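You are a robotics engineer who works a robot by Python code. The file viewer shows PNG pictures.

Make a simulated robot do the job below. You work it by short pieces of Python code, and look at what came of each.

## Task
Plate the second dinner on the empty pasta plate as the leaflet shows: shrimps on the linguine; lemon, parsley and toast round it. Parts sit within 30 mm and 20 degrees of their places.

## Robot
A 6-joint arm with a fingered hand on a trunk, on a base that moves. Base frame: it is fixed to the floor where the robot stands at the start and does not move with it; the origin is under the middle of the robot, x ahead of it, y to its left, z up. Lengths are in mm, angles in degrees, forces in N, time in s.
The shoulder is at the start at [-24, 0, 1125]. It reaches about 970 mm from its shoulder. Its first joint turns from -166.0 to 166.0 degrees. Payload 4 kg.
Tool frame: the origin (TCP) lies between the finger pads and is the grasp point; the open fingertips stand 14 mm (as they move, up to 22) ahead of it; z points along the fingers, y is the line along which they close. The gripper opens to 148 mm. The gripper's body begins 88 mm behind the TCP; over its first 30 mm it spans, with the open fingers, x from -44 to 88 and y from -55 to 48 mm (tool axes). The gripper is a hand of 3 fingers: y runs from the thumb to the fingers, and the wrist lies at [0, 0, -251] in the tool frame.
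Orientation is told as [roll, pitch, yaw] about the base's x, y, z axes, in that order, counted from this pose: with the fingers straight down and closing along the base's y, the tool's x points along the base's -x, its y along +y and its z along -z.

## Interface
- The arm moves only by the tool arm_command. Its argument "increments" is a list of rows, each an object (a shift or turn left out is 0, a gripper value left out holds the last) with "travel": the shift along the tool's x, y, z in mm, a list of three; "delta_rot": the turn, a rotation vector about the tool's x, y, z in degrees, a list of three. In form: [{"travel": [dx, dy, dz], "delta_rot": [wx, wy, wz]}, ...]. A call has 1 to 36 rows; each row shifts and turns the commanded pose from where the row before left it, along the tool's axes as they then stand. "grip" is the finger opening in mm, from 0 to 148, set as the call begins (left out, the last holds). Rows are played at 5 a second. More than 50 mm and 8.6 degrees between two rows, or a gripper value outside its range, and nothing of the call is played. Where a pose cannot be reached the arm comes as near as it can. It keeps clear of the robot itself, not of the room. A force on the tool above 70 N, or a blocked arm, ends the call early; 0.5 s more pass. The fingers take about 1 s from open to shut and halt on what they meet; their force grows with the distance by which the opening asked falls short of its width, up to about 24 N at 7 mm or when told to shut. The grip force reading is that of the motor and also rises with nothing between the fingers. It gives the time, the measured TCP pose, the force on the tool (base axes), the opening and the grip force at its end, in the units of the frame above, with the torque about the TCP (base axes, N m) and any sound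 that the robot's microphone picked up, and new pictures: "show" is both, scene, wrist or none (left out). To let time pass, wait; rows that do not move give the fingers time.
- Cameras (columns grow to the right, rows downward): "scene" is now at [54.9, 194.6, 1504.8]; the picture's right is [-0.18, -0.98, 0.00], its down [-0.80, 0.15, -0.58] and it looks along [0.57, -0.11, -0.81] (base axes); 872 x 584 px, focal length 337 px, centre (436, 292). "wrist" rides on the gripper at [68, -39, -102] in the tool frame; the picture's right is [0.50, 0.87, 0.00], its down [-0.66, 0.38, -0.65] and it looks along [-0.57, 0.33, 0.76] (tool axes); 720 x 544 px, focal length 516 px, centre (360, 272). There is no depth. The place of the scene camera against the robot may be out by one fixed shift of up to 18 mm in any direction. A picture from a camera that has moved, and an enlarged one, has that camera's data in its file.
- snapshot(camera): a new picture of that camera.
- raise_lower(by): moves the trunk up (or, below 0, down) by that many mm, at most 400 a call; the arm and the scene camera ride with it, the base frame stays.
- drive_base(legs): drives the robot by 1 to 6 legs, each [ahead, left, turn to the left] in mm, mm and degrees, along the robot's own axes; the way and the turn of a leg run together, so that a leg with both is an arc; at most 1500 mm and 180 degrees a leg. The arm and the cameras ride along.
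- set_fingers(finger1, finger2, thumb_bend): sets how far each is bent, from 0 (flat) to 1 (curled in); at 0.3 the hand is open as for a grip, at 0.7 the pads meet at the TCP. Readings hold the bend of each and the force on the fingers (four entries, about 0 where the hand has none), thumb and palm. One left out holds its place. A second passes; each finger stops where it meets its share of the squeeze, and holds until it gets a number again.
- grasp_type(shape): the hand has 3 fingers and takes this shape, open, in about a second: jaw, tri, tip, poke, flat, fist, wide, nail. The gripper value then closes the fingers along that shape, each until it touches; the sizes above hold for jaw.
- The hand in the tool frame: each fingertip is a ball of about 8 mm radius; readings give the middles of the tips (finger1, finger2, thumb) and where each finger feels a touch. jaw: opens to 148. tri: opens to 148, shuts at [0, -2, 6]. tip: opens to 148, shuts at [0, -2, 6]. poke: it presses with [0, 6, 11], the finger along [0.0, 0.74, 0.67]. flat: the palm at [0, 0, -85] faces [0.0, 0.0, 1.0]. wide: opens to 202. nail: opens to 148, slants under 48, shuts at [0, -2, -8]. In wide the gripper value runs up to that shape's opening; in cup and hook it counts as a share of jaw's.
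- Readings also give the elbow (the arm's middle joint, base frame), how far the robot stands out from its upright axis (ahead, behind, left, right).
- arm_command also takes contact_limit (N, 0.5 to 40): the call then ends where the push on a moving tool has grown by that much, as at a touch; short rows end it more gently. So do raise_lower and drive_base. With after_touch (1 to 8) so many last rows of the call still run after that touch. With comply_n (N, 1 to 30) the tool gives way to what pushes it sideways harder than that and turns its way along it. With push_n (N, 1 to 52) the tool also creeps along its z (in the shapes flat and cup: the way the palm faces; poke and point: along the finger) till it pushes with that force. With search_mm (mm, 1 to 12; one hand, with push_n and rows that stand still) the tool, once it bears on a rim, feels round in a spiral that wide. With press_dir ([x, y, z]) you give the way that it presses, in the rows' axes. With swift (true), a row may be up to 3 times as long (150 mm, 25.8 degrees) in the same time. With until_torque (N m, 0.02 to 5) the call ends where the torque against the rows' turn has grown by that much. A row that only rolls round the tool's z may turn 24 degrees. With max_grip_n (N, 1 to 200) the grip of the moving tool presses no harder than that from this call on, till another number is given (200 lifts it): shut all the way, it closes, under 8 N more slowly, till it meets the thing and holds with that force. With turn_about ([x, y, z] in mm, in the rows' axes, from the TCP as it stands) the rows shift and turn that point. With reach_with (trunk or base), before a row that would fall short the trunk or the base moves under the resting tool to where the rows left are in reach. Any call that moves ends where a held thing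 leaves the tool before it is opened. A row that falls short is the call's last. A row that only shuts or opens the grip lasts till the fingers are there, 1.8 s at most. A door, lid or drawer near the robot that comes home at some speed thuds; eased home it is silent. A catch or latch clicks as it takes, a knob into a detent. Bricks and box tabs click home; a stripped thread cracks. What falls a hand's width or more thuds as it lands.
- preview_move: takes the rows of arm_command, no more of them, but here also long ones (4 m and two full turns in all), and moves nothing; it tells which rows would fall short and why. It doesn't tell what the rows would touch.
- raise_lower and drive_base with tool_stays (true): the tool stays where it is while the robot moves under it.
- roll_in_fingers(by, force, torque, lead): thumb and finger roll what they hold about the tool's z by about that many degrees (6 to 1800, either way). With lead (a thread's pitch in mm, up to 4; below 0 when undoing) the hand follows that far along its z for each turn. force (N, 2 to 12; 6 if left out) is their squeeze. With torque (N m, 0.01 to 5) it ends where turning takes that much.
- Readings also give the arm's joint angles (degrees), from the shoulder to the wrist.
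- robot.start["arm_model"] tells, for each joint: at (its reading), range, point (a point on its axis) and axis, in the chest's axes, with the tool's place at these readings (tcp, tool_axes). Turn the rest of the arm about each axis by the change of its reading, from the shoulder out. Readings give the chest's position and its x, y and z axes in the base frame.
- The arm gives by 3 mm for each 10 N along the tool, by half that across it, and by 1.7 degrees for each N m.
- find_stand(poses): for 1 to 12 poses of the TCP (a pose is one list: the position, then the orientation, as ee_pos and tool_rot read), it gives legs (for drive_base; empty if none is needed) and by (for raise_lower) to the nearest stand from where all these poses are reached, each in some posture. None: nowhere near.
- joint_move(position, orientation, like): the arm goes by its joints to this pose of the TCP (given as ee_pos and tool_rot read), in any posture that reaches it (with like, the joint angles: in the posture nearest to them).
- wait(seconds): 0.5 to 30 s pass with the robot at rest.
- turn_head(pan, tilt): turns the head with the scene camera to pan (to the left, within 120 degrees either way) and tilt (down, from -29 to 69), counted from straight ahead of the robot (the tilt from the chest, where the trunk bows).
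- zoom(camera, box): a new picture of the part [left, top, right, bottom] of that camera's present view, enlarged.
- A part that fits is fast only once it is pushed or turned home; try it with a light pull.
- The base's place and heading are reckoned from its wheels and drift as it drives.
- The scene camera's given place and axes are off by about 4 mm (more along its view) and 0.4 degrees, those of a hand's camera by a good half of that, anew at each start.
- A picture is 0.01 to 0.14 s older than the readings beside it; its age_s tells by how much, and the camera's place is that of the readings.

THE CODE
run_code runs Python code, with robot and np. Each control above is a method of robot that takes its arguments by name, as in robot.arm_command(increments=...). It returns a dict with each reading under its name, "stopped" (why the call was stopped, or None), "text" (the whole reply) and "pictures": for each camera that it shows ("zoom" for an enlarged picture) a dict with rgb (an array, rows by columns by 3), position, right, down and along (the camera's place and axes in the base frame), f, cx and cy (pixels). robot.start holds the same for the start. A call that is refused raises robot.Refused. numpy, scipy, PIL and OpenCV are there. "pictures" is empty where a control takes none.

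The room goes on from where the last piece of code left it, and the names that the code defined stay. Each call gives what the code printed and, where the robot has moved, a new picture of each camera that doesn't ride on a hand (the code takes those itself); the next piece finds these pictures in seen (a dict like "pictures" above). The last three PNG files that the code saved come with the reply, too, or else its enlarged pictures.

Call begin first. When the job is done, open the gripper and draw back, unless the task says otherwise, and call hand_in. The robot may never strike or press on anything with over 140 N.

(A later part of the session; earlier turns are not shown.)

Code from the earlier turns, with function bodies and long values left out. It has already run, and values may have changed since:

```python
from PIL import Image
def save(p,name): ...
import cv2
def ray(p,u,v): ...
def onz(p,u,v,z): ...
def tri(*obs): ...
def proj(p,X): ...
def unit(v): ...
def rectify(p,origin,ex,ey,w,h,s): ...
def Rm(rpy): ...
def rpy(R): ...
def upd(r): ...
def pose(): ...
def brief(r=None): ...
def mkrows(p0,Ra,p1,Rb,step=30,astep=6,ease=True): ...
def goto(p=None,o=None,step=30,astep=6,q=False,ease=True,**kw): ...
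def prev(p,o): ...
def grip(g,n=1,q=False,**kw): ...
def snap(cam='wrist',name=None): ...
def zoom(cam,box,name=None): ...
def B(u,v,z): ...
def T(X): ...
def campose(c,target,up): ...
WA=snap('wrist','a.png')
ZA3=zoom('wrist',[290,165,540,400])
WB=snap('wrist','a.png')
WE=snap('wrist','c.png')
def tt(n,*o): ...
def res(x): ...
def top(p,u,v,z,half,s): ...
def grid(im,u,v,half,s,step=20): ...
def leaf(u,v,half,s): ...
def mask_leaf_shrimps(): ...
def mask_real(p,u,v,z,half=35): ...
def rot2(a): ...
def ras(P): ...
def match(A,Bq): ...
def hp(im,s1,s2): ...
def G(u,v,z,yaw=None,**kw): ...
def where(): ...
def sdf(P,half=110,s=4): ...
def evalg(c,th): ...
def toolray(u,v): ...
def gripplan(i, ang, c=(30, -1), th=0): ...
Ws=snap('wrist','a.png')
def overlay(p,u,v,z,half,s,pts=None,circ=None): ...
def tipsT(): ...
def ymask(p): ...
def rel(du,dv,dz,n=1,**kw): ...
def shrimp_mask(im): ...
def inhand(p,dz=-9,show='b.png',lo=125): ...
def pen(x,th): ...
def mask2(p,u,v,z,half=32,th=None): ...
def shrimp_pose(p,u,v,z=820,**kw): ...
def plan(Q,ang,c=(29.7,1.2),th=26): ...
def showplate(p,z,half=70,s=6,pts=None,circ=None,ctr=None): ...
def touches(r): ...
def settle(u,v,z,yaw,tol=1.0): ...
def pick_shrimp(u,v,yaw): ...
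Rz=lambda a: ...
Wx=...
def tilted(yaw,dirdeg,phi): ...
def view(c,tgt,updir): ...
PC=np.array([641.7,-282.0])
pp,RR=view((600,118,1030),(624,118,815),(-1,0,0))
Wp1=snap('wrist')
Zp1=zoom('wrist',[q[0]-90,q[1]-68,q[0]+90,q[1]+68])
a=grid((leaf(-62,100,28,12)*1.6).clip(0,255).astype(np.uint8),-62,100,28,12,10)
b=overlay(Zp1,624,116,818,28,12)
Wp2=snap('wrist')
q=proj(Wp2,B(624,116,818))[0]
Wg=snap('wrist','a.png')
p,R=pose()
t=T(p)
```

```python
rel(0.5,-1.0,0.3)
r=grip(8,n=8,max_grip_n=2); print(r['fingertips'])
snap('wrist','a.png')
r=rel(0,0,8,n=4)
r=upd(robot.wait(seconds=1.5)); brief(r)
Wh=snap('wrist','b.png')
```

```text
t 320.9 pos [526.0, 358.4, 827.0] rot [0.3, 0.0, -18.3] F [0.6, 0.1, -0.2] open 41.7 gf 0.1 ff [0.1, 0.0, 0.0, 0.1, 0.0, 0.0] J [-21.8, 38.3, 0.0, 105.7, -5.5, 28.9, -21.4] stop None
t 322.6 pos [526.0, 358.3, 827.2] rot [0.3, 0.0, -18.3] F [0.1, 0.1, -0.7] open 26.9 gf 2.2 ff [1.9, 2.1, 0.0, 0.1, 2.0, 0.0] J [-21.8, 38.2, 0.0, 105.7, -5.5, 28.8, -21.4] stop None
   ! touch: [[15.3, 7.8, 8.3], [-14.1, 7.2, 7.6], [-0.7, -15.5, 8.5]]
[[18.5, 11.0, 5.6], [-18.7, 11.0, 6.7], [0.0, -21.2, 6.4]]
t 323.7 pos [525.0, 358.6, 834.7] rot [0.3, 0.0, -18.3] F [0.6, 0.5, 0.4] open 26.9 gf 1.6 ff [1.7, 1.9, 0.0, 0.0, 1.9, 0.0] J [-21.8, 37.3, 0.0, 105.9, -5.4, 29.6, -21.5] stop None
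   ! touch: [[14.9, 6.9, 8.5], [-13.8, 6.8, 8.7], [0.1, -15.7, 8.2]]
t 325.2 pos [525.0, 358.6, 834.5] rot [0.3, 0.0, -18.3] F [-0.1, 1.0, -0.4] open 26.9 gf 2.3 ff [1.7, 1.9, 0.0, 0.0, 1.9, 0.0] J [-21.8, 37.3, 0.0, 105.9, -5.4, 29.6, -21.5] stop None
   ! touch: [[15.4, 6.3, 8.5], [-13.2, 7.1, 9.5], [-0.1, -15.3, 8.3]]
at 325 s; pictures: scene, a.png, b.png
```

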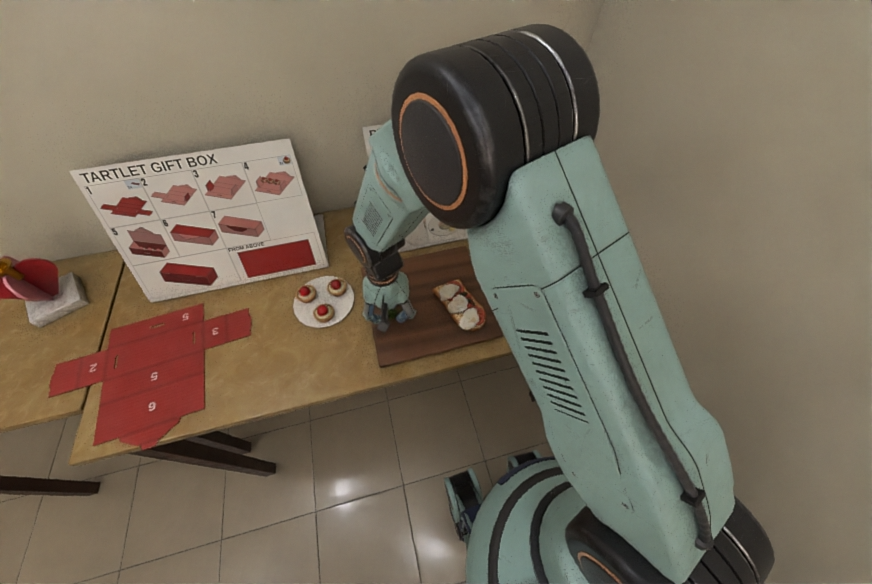

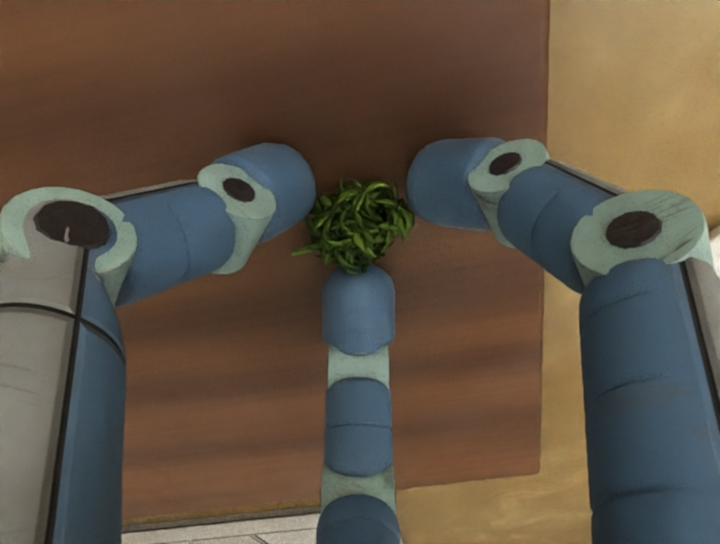

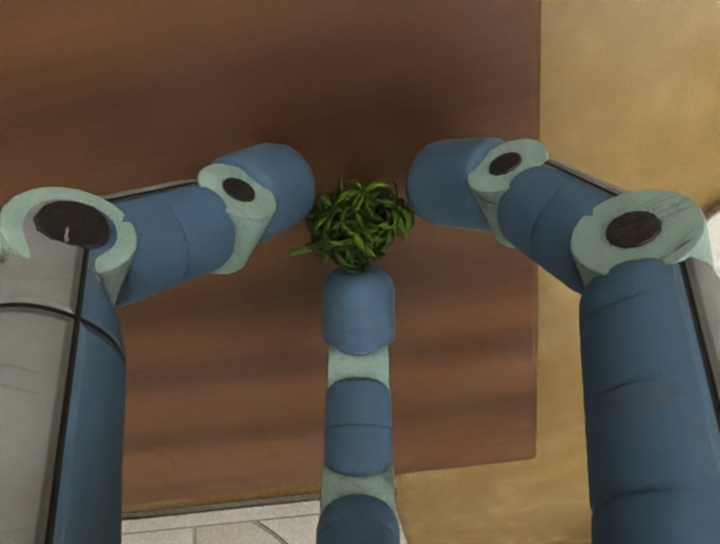

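```python
Zh=zoom('wrist',[270,160,450,296])
p,R=pose(); t=T(p)
Image.fromarray(np.hstack([overlay(Zp1,624,116,815,28,10),overlay(Zh,t[0],t[1]-3,t[2]-12,28,10)])).save('a.png'); print(t)
```

```text
[624.4 119.5 834.5]
at 325 s; pictures: a.png
```

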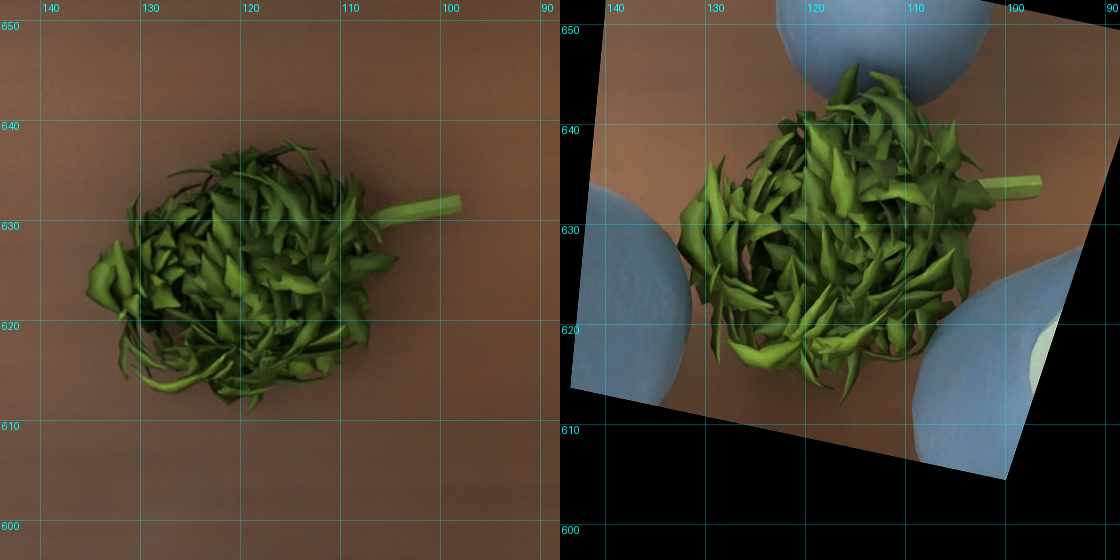

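```python
G(622,115,885,-18.3,step=10,q=True)
r=G(600,-30,890,-110,step=18,astep=5)
Rq=tilted(-202.3,302.3,7.5)
if not r['stopped']: r=goto(B(581.2,-186.2,885),Rq,step=18,astep=5)
if not r['stopped']:
    goto(B(581.2,-186.2,852),Rq,step=10); where()
    r=goto(B(581.2,-186.2,826),Rq,step=2.5,contact_limit=1.2); where()
    snap('wrist','a.png')
    zoom('scene',[450,200,650,350],'b.png')
```

```text
t 331.6 pos [561.8, 211.0, 890.2] rot [-0.2, -0.3, -110.3] F [-0.3, 0.3, 0.1] open 28.3 gf 2.1 ff [1.3, 1.2, 0.0, 0.0, 1.8, 0.0] J [-4.9, 24.6, 0.0, 118.1, -1.4, 30.2, 50.3] stop None
   ! touch: [[14.9, 7.6, 9.1], [-14.9, 7.5, 7.7], [0.1, -15.5, 9.0]]
t 336.3 pos [606.3, 61.5, 885.4] rot [-1.9, -7.1, 158.1] F [0.6, 0.7, -0.4] open 25.8 gf 2.0 ff [1.2, 1.3, 0.1, 0.0, 1.5, 0.1] J [19.1, 27.5, 0.0, 114.6, 12.2, 36.8, 106.6] stop None
   ! touch: [[15.2, 7.1, 9.4], [-14.3, 7.2, 8.9], [0.3, -15.7, 9.4]]
t 337.7 pos [608.5, 61.7, 851.7] rot [-1.2, -7.3, 157.8] F [0.2, -0.5, 0.3] open 27.6 gf 2.2 ff [1.1, 1.1, 0.1, 0.1, 1.7, 0.0] J [18.7, 32.1, 0.0, 113.8, 12.7, 33.4, 106.4] stop None
   ! touch: [[15.5, 7.2, 9.5], [-13.5, 5.4, 8.3], [-0.4, -14.1, 8.8]]
T [ 582.6 -186.1  851.7] rot [-1.2, -7.3, 157.8] tips [array([ 588. , -206.8,  843.1]), array([ 561.3, -179.7,  847.2]), array([ 596.8, -171.2,  845.9])]
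t 340.2 pos [606.5, 61.1, 834.1] rot [-1.3, -7.2, 157.8] F [0.2, -0.4, 1.3] open 27.3 gf 2.0 ff [1.1, 1.5, 0.1, 0.0, 1.9, 0.0] J [18.7, 34.2, 0.0, 114.0, 13.6, 31.1, 105.5] stop stopped in row 10: the force on the tool changed by as much as was asked; the commanded pose now lies on the row's line, as far along as the tool got
   ! touch: [[14.4, 6.9, 9.3], [-14.0, 7.5, 7.9], [0.3, -15.0, 9.2]]
T [ 580.6 -185.8  834.1] rot [-1.3, -7.2, 157.8] tips [array([ 585.9, -206.6,  825.6]), array([ 559.1, -179.7,  831.5]), array([ 594.7, -170.9,  828.3])]
at 340 s; pictures: scene, a.png, b.png
```

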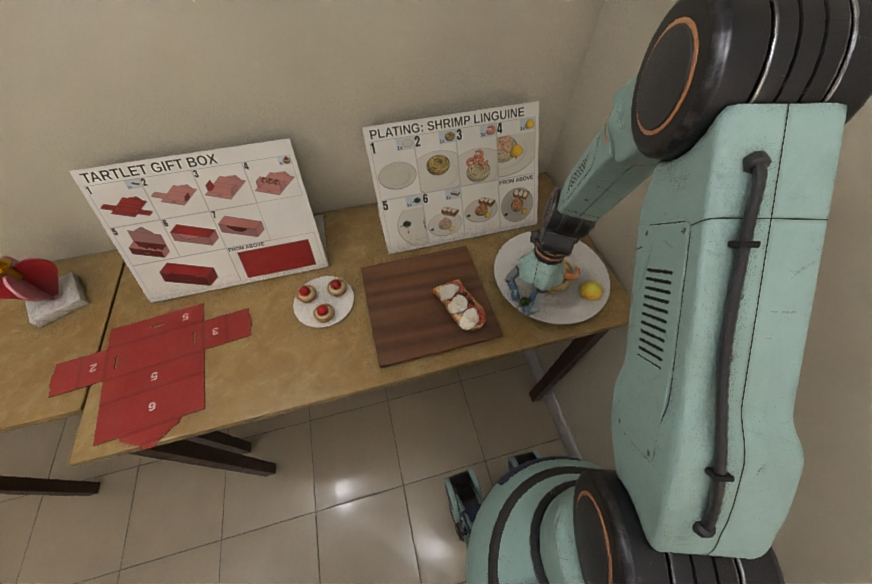

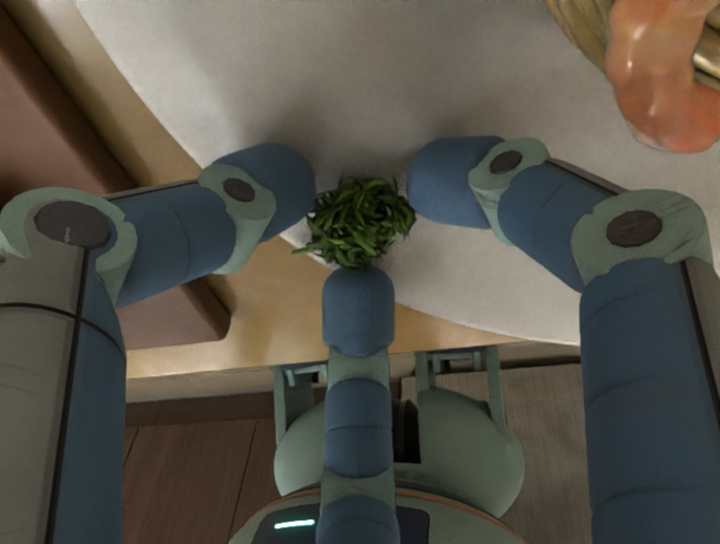

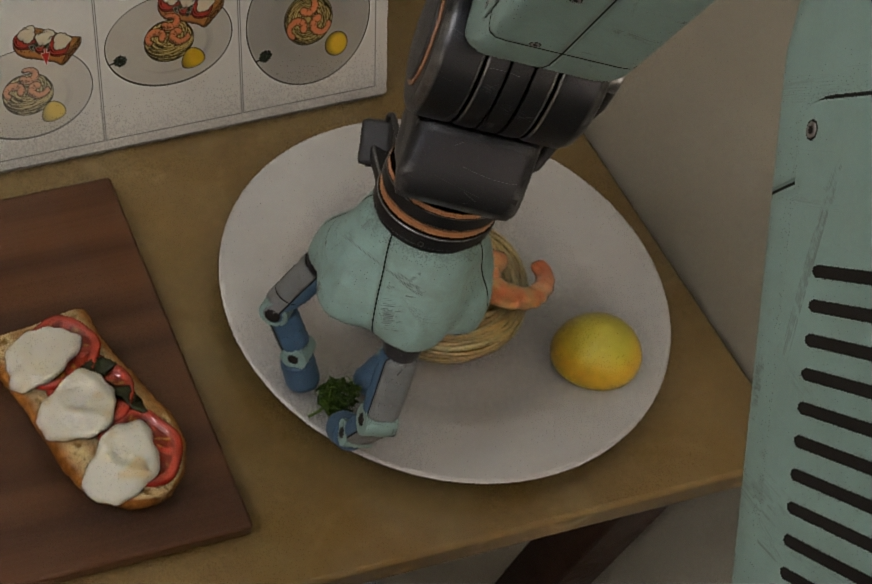

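```python
grip(36,n=4)
upd(robot.wait(seconds=1.5))
snap('wrist','a.png')
rel(2,-3,45,n=8)
G(590,-190,950,-202,grip=148,q=True)
G(600,-200,1000,-110,astep=7,q=True)
pp,RR=view((642,-235,1160),(642,-282,820),(0,1,0))
goto(pp,RR)
Wy=snap('wrist')
def mix(p,z,half=150,s=3.2):
    a=top(p,PC[0],PC[1],z,half,s); b=(leaf(0,0,half,s)*1.4).clip(0,255).astype(np.uint8)
    e=cv2.Canny(cv2.GaussianBlur(b,(0,0),1.5),40,90)>0
    a=a.copy(); a[e]=(0,255,255); return a
Image.fromarray(mix(Wy,822)).save('b.png')
```

```text
t 341.9 pos [606.5, 61.2, 834.0] rot [-1.3, -7.2, 157.8] F [0.3, 0.4, 1.2] open 35.6 gf 0.0 ff [0.0, 0.1, 0.1, 0.1, 0.1, 0.0] J [18.6, 34.2, 0.0, 114.0, 13.6, 31.1, 105.5] stop None
t 345.4 pos [608.9, 56.5, 878.9] rot [-1.3, -7.2, 157.8] F [-0.5, -0.3, 1.0] open 36.1 gf 0.0 ff [0.1, 0.1, 0.1, 0.1, 0.0, 0.0] J [19.3, 28.5, 0.0, 113.9, 11.7, 36.8, 107.1] stop None
t 352.4 pos [690.0, 30.0, 1032.8] rot [-18.1, 28.1, -101.0] F [0.4, -0.4, -0.4] open 147.4 gf 0.1 ff [0.0, 0.0, 0.1, 0.0, 0.0, 0.0] J [34.8, 31.6, 0.0, 84.7, 31.2, 80.0, -16.8] stop None
at 352 s; pictures: scene, a.png, b.png
```

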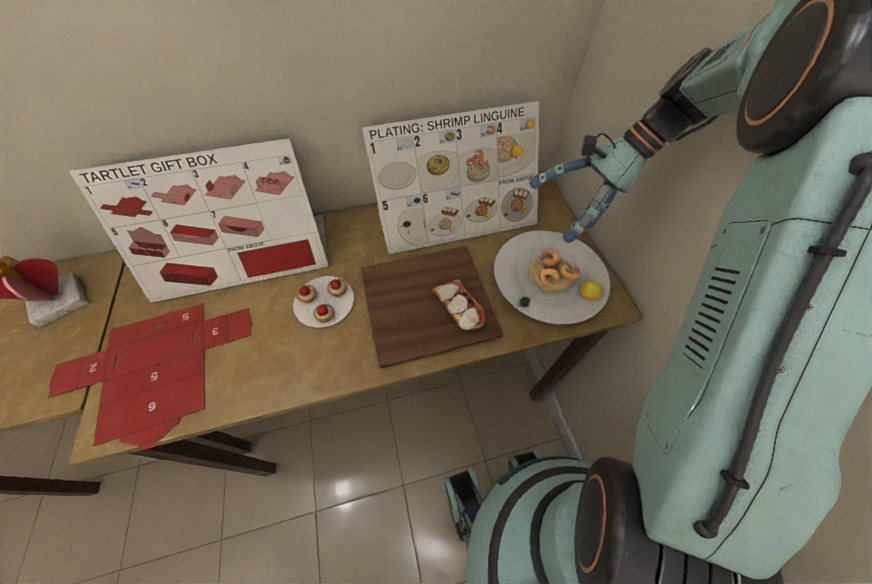

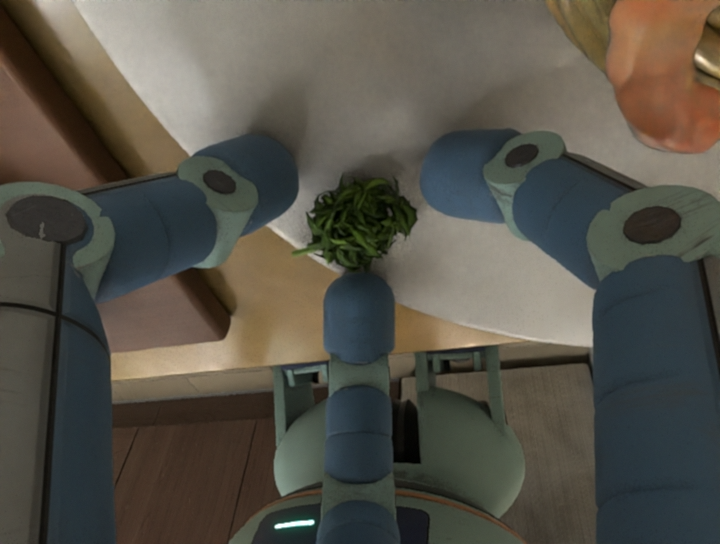

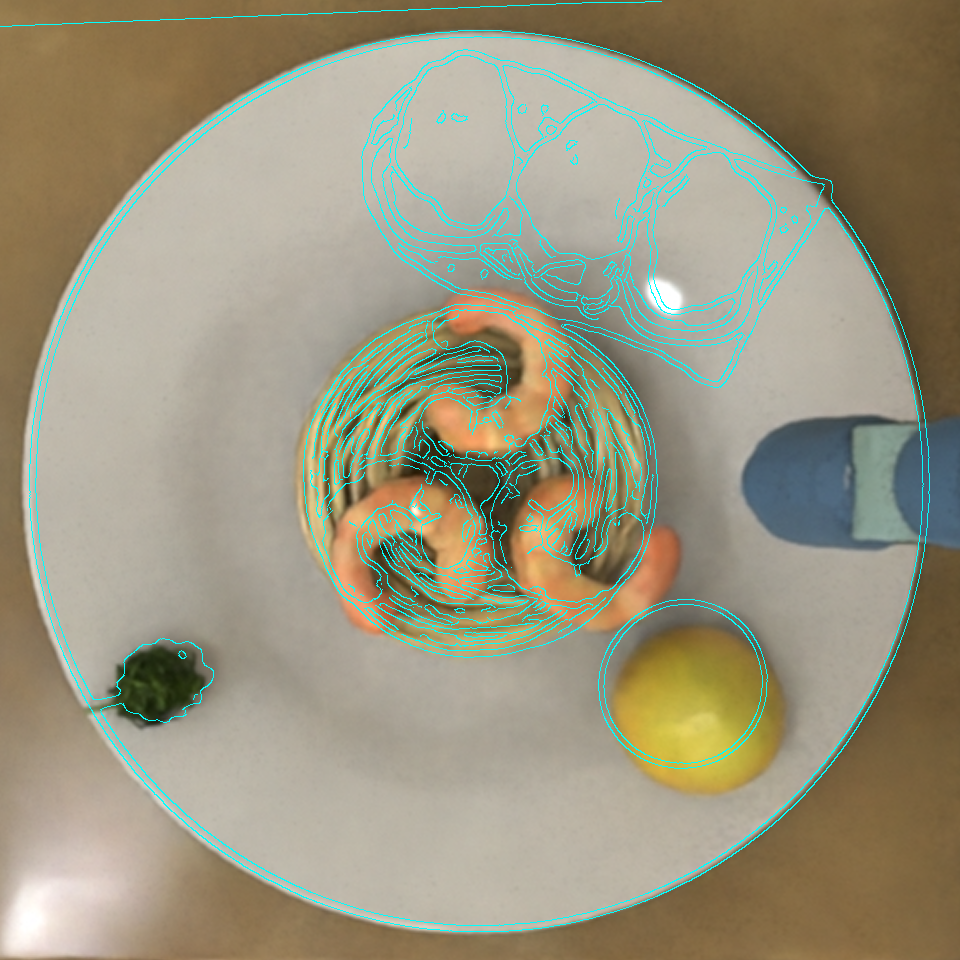

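```python
print('wall',T(onz(WB,431,470,0)),T(onz(WB,418,470,80)))
G(620,-120,1000,-110,q=True)
G(612,-48,940,-139.2,q=True)
def prevseq(seq):
    p0,Ra=pose(); rows=[]
    for p1,Rb in seq:
        rows+=mkrows(p0,Ra,p1,Rb,120,20,False); p0,Ra=p1,Rb
    print(len(rows),robot.preview_move(increments=rows)['text'])
for y in (-265.7,-262):
    prevseq([(B(680,-200,920),Rm([0,0,-200])),(B(722,-315,900),tilted(y,160,9)),(B(722,-315,833),tilted(y,160,9))])
pp,RR=view((612,-30,1090),(612,-48,825),(0.3,0.95,0))
goto(pp,RR)
Wt=snap('wrist'); q=proj(Wt,B(612,-48,825))[0]
Zt=zoom('wrist',[q[0]-190,q[1]-143,q[0]+190,q[1]+143])
Image.fromarray(overlay(Zt,612,-48,826,85,5.5)).save('a.png')
```

```text
wall [   5.3 -479.4    0. ] [  45.4 -435.3   80. ]
9 every row is in reach
fingertips at the last pose, as now bent (base frame): [[753.0, -75.0, 819.0], [743.0, 66.0, 819.0], [869.0, 4.0, 838.0]]
9 every row is in reach
fingertips at the last pose, as now bent (base frame): [[758.0, -78.0, 820.0], [738.0, 63.0, 819.0], [869.0, 10.0, 838.0]]
t 358.5 pos [576.7, 213.8, 963.4] rot [-20.0, 32.2, -119.6] F [-0.1, -1.2, -0.1] open 147.4 gf 0.0 ff [0.0, 0.0, 0.0, 0.0, 0.1, 0.1] J [15.8, 19.9, 0.0, 122.2, 60.1, 46.9, -17.1] stop None
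at 359 s; pictures: scene, a.png
```

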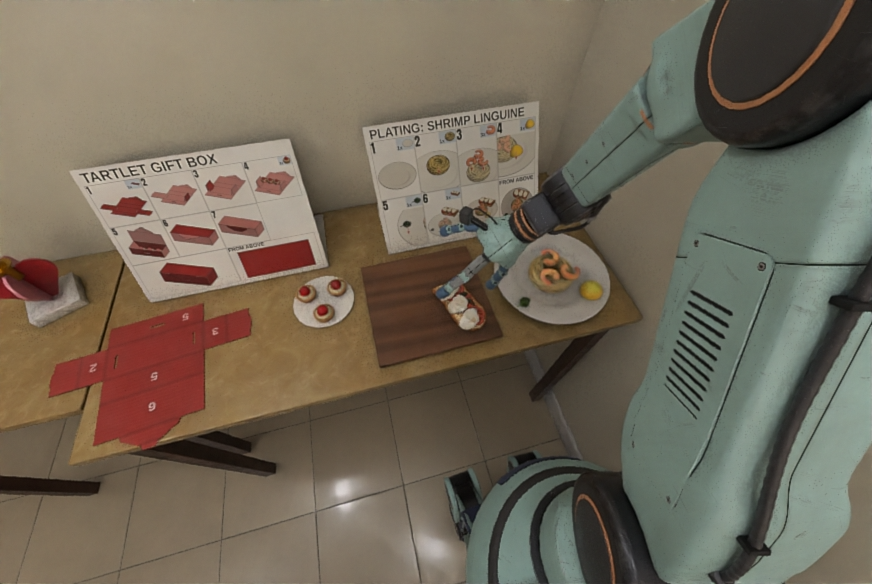

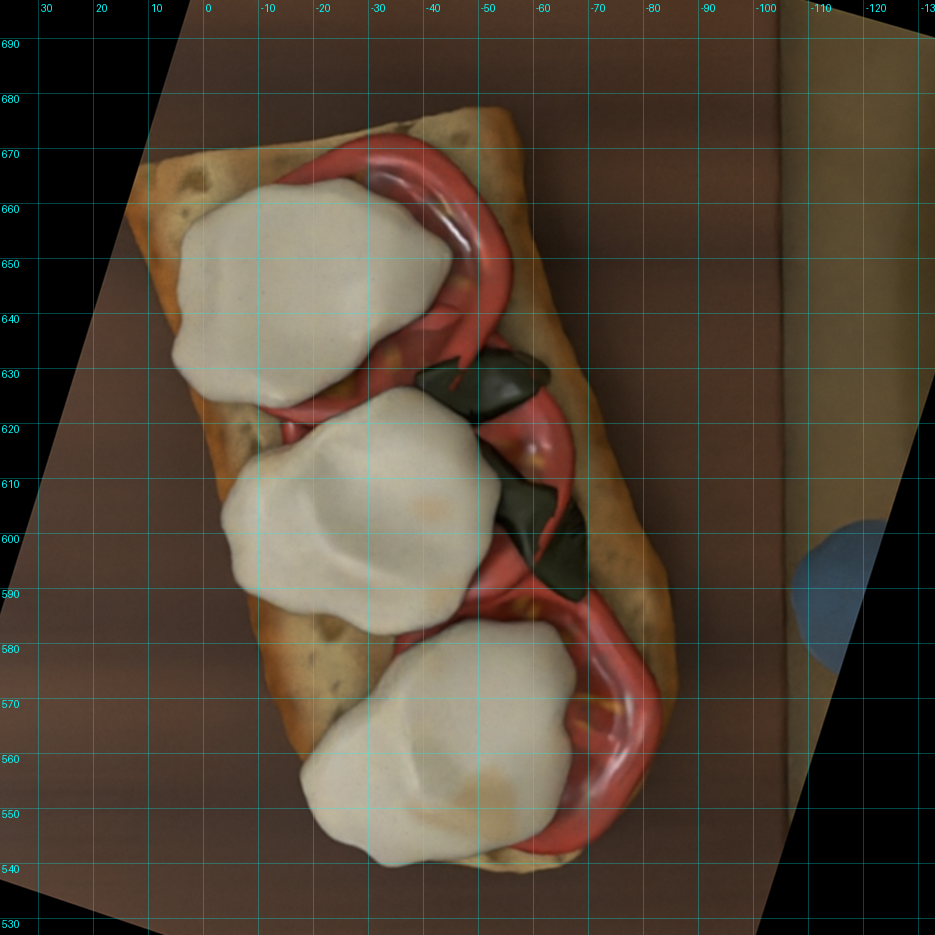

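```python
upd(robot.wait(seconds=20))
Zt2=zoom('wrist',[q[0]-190,q[1]-143,q[0]+190,q[1]+143])
a=top(Zt,612,-40,826,85,5); b=top(Zt2,612,-40,826,85,5); c=top(ZA3,612,-40,826,85,5)
g=lambda x: cv2.cvtColor(x,cv2.COLOR_RGB2GRAY).astype(np.float32)
print('shift mm',np.array(cv2.phaseCorrelate(g(a)[150:700,200:650],g(b)[150:700,200:650])[0])/5*10,'(x0.1)')
Image.fromarray(np.hstack([grid(c,612,-40,85,5),grid(b,612,-40,85,5)])).save('a.png')
for n,W_ in [('WA',WA),('WE',WE),('Ws',Ws),('Wx',Wx),('Wy',Wy)]: print(n,proj(W_,B(673.5,5.5,826)),proj(W_,B(683.5,-67,826)))
```

```text
shift mm [0.1 0.2] (x0.1)
WA [[332.6 188.1]] [[446.3 177.7]]
WE [[ 71.3 278.2]] [[-82.1 196.8]]
Ws [[473.6 -82. ]] [[ 126.  -182.1]]
Wx [[838.8 300.2]] [[724.3 279.9]]
Wy [[ 412.3 -215. ]] [[427.3 -79.9]]
at 379 s; pictures: scene, a.png
```

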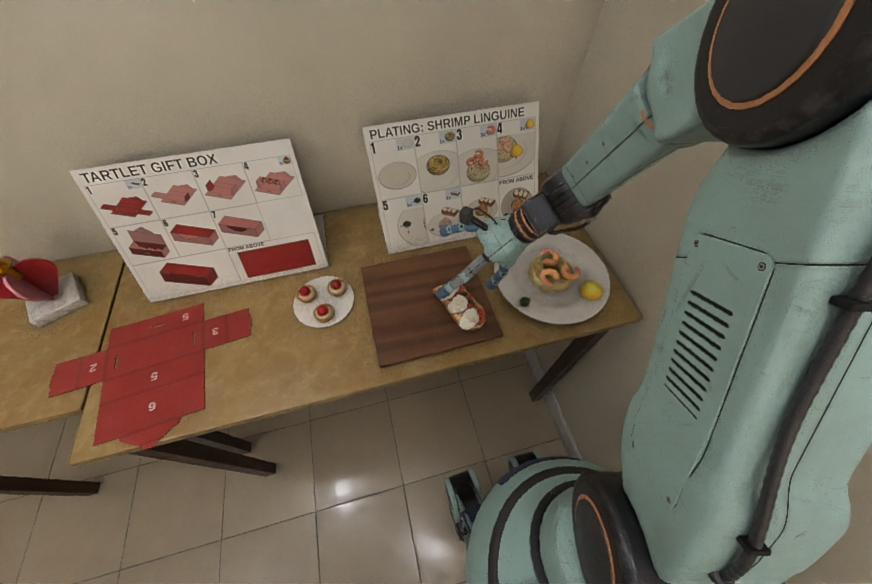

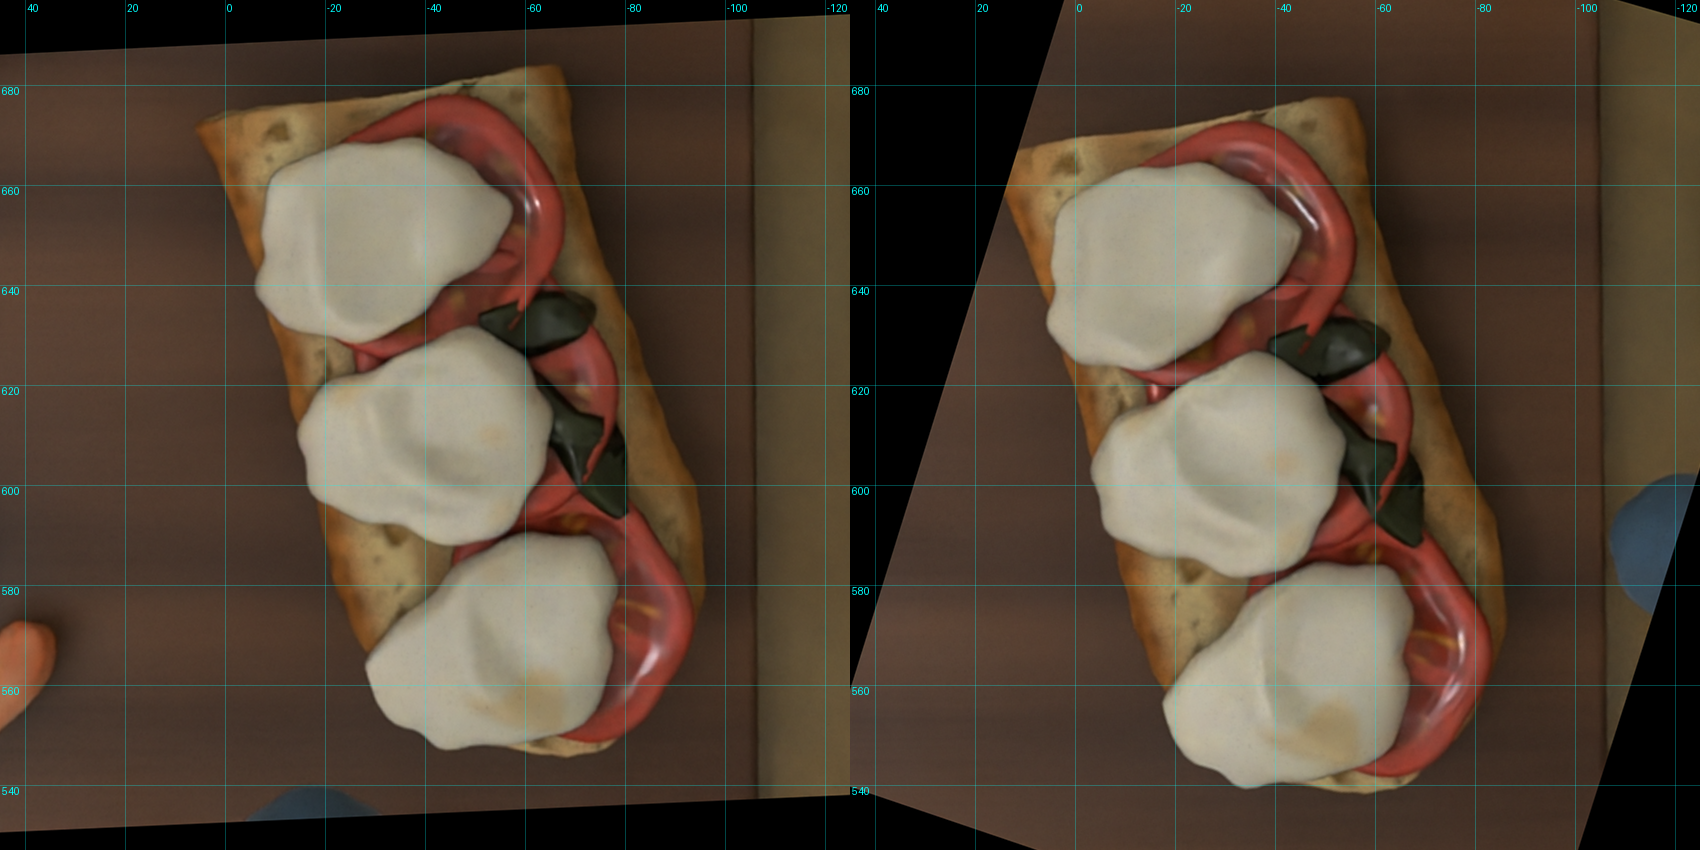

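```python
G(614.9,-52.3,940,-139.2,q=True)
G(614.9,-52.3,870,-139.2,step=15,grip=124,q=True)
G(614.9,-52.3,855,-139.2,step=8,q=True)
r=G(614.9,-52.3,828.5,-139.2,step=3,contact_limit=1.5); where()
Wg=snap('wrist','a.png')
p,R=pose(); t=T(p)
Image.fromarray(overlay(Wg,t[0],t[1]+10,824,90,5,None,[(a[0],a[1],8) for a in tipsT()])).save('b.png')
```

```text
t 386.4 pos [584.1, 196.7, 830.9] rot [0.0, -0.1, -139.1] F [0.5, 0.5, 0.0] open 122.4 gf 0.0 ff [0.0, 0.0, 0.1, 0.0, 0.0, 0.1] J [-1.8, 33.5, 0.0, 115.2, -0.5, 23.8, 75.1] stop None
T [614.1 -52.5 830.9] rot [0.0, -0.1, -139.1] tips [array([682.1, -68.2, 824.6]), array([ 566.3, -104. ,  824.6]), array([592.7,  14. , 825.2])]
at 386 s; pictures: scene, a.png, b.png
```

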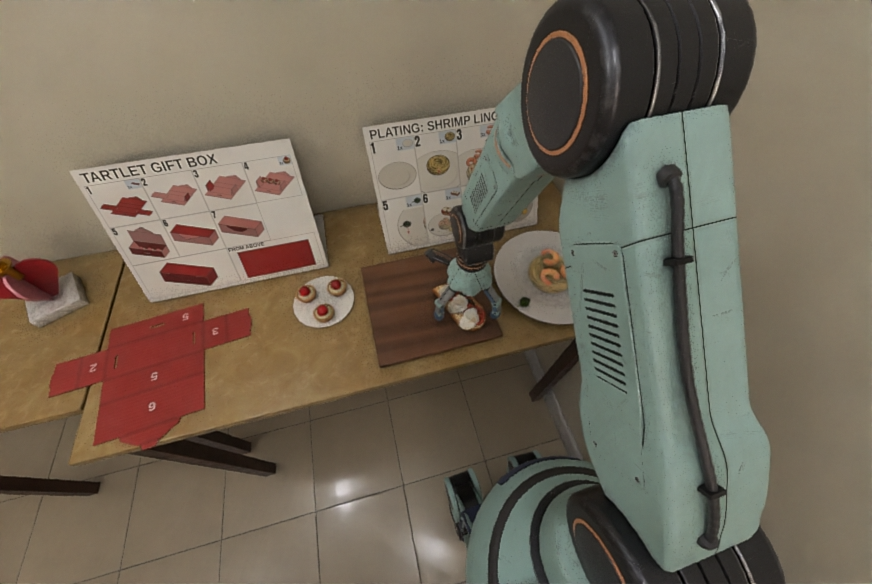

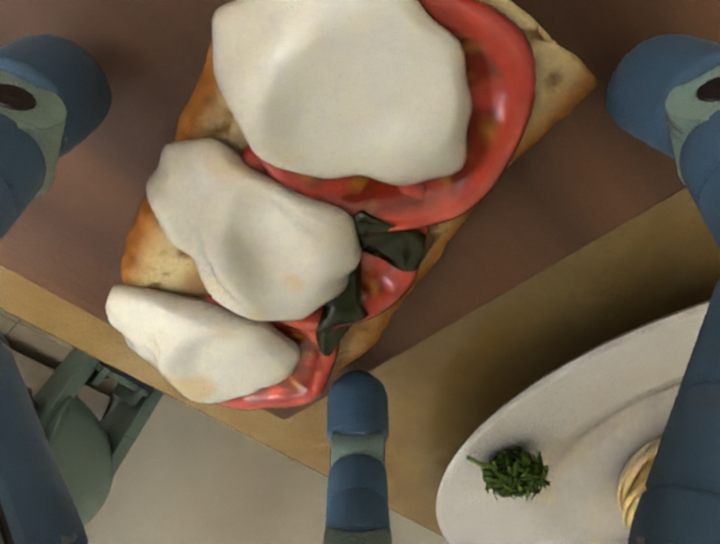

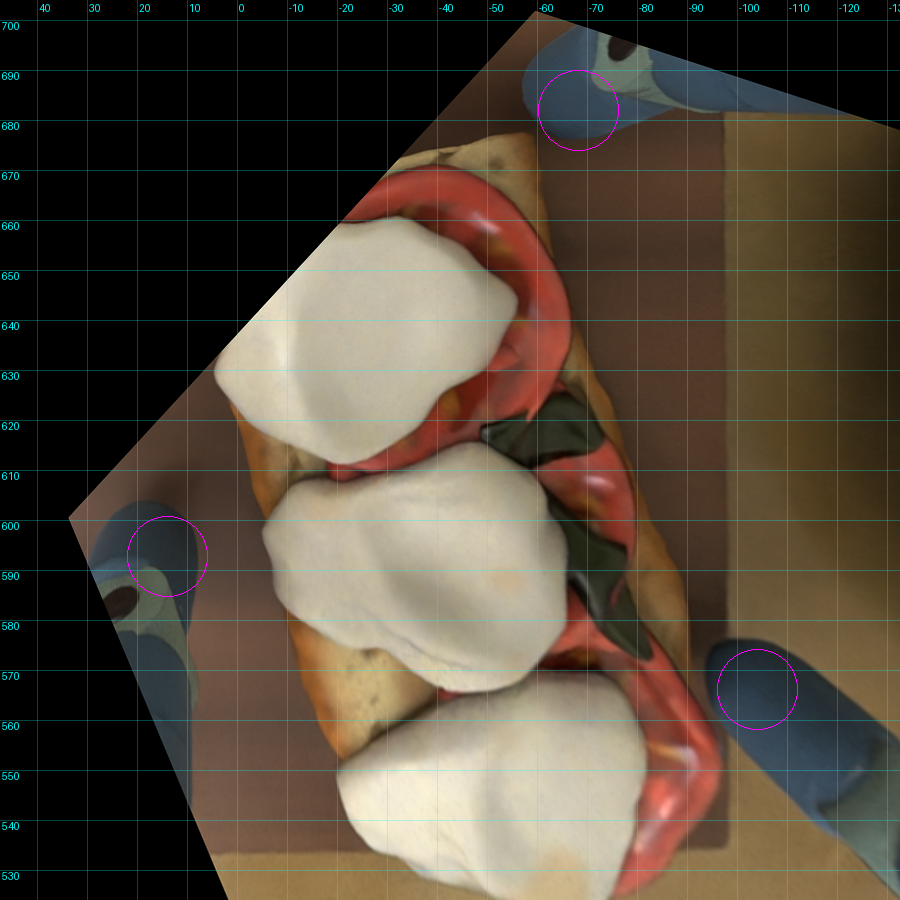

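```python
rel(-2.5,-2,-2,n=2,contact_limit=1.5); where()
r=grip(80,n=8,max_grip_n=5); print(r['fingertips']); where()
Wg=snap('wrist','a.png')
p,R=pose(); t=T(p)
Image.fromarray(overlay(Wg,t[0],t[1]+10,824,90,5,None,[(a[0],a[1],8) for a in tipsT()])).save('b.png')
```

```text
t 387.1 pos [583.3, 195.0, 828.6] rot [0.0, 0.0, -139.1] F [0.7, -0.4, -0.4] open 122.4 gf 0.1 ff [0.0, 0.1, 0.1, 0.0, 0.0, 0.1] J [-1.6, 33.6, 0.0, 115.6, -0.5, 23.2, 75.0] stop None
T [612.7 -53.8 828.6] rot [0.0, 0.0, -139.1] tips [array([680.7, -69.4, 822.4]), array([ 564.9, -105.2,  822.2]), array([591.3,  12.8, 822.9])]
t 389.3 pos [583.4, 194.7, 828.2] rot [0.0, 0.0, -139.1] F [0.3, 0.1, -0.2] open 86.2 gf 5.1 ff [3.5, 3.8, 0.0, 0.1, 7.3, 0.0] J [-1.6, 33.8, 0.0, 115.6, -0.6, 23.1, 75.1] stop None
   ! touch: [[38.9, 17.5, 1.8], [-41.6, 20.2, 1.2], [0.3, -53.0, 0.3]]
[[38.6, 22.8, 6.2], [-40.7, 24.5, 7.0], [0.2, -58.6, 6.3]]
T [612.6 -54.1 828.2] rot [0.0, 0.0, -139.1] tips [array([656.3, -64.3, 822. ]), array([581.1, -89.6, 821.2]), array([595.3,   1.9, 821.9])]
at 389 s; pictures: scene, a.png, b.png
```

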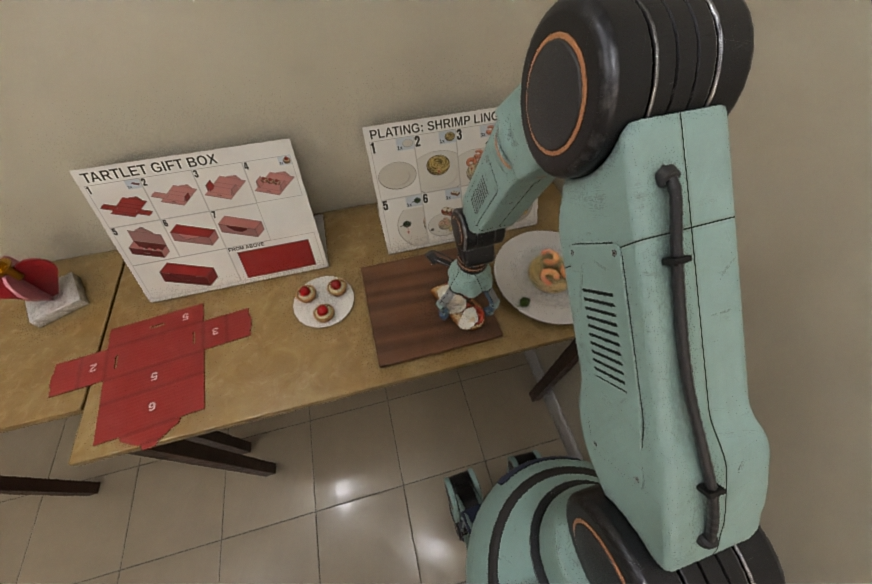

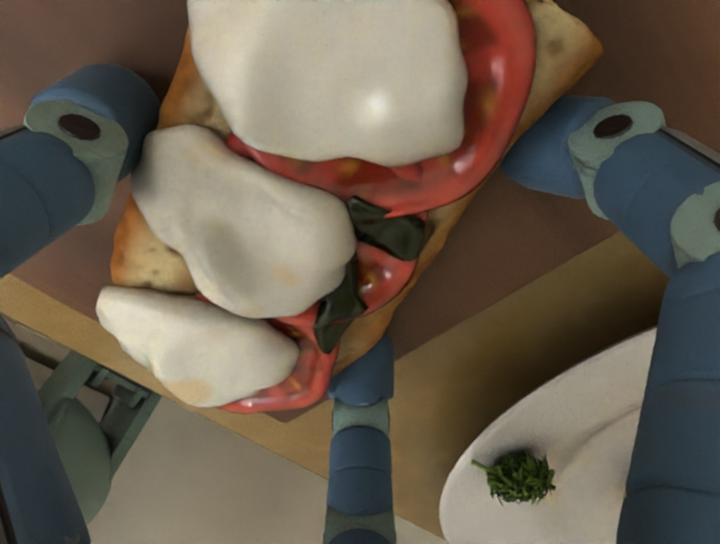

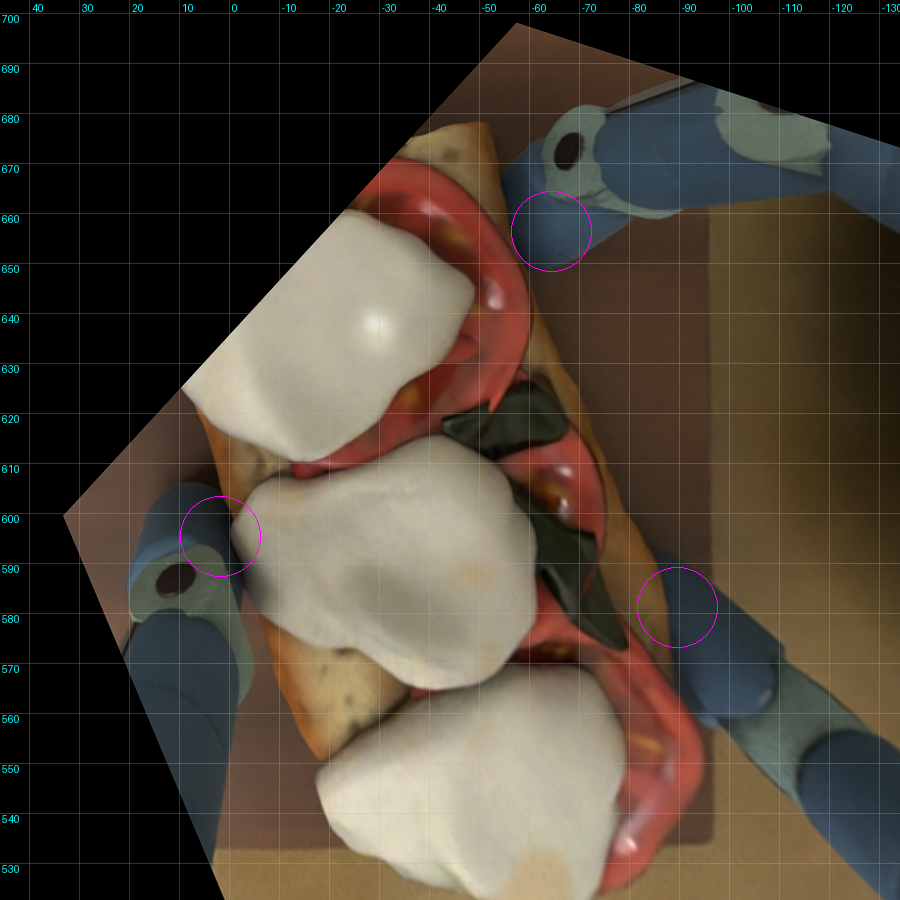

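```python
r=rel(0,0,10,n=4)
r=upd(robot.wait(seconds=2)); brief(r); print(r['fingertips'],r['torque'])
Wh=snap('wrist','a.png'); where()
zoom('scene',[400,230,560,350],'b.png')
```

```text
t 390.4 pos [582.8, 194.2, 837.5] rot [0.0, 0.0, -139.1] F [-0.6, -0.3, -1.0] open 86.2 gf 5.1 ff [3.5, 4.3, 0.0, 0.0, 7.8, 0.0] J [-1.5, 32.2, 0.0, 115.9, -0.5, 24.3, 74.9] stop None
   ! touch: [[39.6, 17.6, 1.7], [-41.5, 19.2, 1.0], [0.4, -54.0, 0.5]]
t 392.4 pos [583.0, 194.3, 837.4] rot [0.0, 0.0, -139.1] F [0.1, -0.8, -1.8] open 86.2 gf 5.1 ff [3.5, 4.3, 0.0, 0.1, 7.8, 0.0] J [-1.5, 32.3, 0.0, 115.8, -0.5, 24.3, 74.9] stop None
   ! touch: [[39.2, 18.2, 2.5], [-40.6, 19.4, 1.3], [0.1, -53.5, 0.0]]
[[39.2, 22.5, 5.2], [-40.7, 24.5, 7.0], [-0.5, -59.1, 5.7]] [-0.03, 0.02, 0.02]
T [612.1 -54.3 837.4] rot [0.0, 0.0, -139.1] tips [array([656.3, -64. , 832.2]), array([580.6, -89.8, 830.4]), array([594. ,   2. , 831.7])]
at 392 s; pictures: scene, a.png, b.png
```

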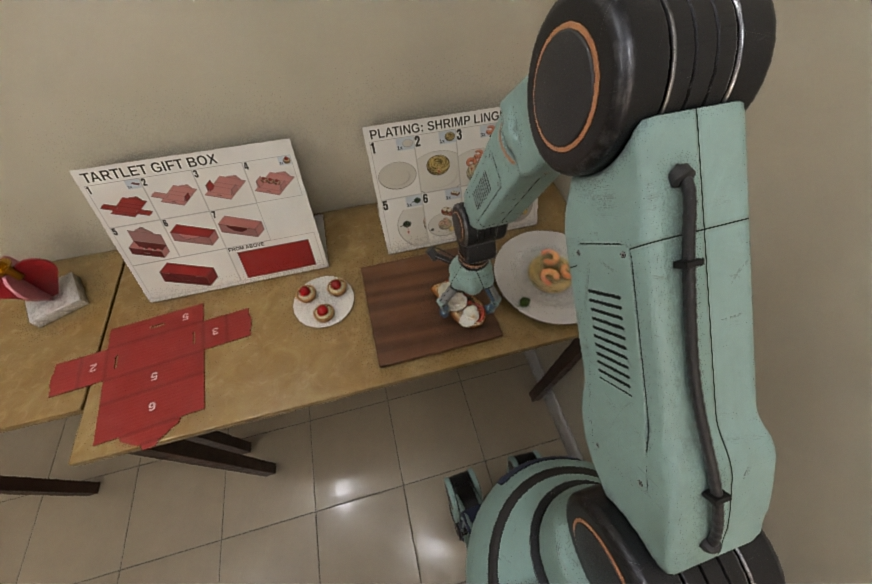

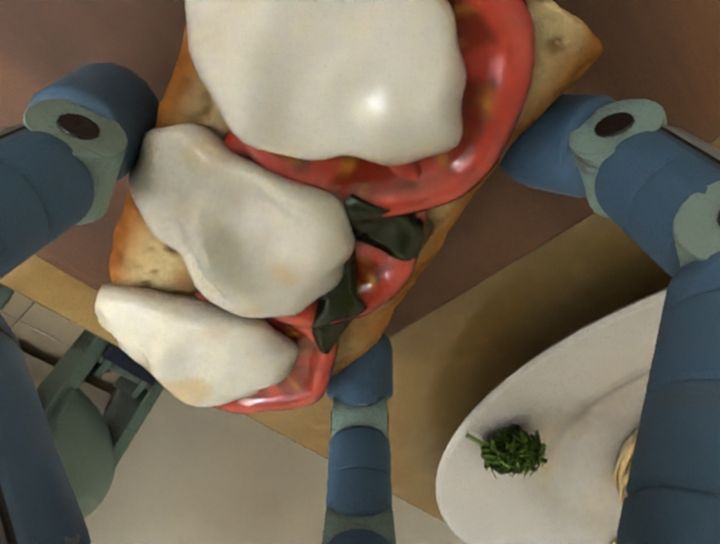

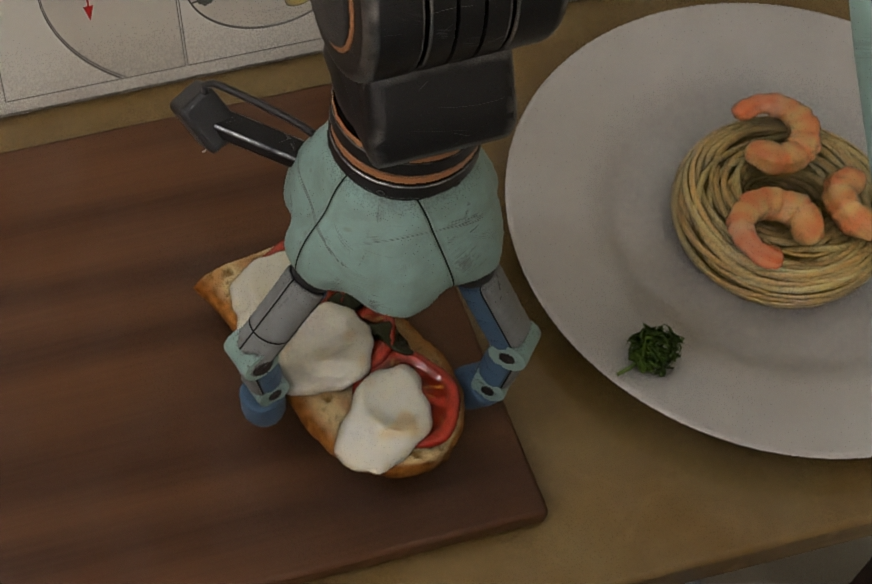

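```python
G(612,-54,900,-139.1,step=10,q=True)
Rt=tilted(-266.5,160.5,8.5)
prevseq([(B(690,-170,905),Rm([0,0,-205])),(B(716.3,-304.7,895),Rt),(B(716.3,-304.7,828),Rt)])
r=G(690,-170,905,-205,step=15,astep=4)
if not r['stopped']: r=goto(B(716.3,-304.7,895),Rt,step=15,astep=4)
where()
Wv=snap('wrist','a.png')
zoom('scene',[470,180,660,330],'b.png')
```

```text
9 every row is in reach
fingertips at the last pose, as now bent (base frame): [[757.0, -34.0, 819.0], [751.0, 45.0, 818.0], [836.0, 10.0, 830.0]]
t 398.6 pos [699.0, 120.3, 904.0] rot [0.4, 0.1, 155.0] F [-0.7, 1.0, -1.9] open 86.1 gf 5.1 ff [3.7, 4.3, 0.0, 0.1, 8.1, 0.0] J [11.1, 33.1, 0.0, 97.4, 1.6, 42.3, 126.5] stop None
   ! touch: [[39.9, 17.5, 1.7], [-40.6, 18.8, 0.0], [-0.1, -53.3, 0.5]]
t 402.5 pos [779.0, 5.4, 894.5] rot [-8.5, -0.3, 93.5] F [-0.5, 1.0, -1.1] open 86.0 gf 5.0 ff [3.7, 4.2, 0.0, 0.0, 8.0, 0.0] J [24.2, 38.2, 0.0, 90.4, 6.6, 36.2, 171.5] stop None
   ! touch: [[40.5, 17.9, 1.9], [-41.5, 18.7, 0.4], [0.5, -54.0, 0.0]]
T [ 716.5 -305.7  894.5] rot [-8.5, -0.3, 93.5] tips [array([ 682.3, -335. ,  885. ]), array([ 708.7, -259.4,  884.2]), array([ 772.4, -325.5,  897.6])]
at 403 s; pictures: scene, a.png, b.png
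```

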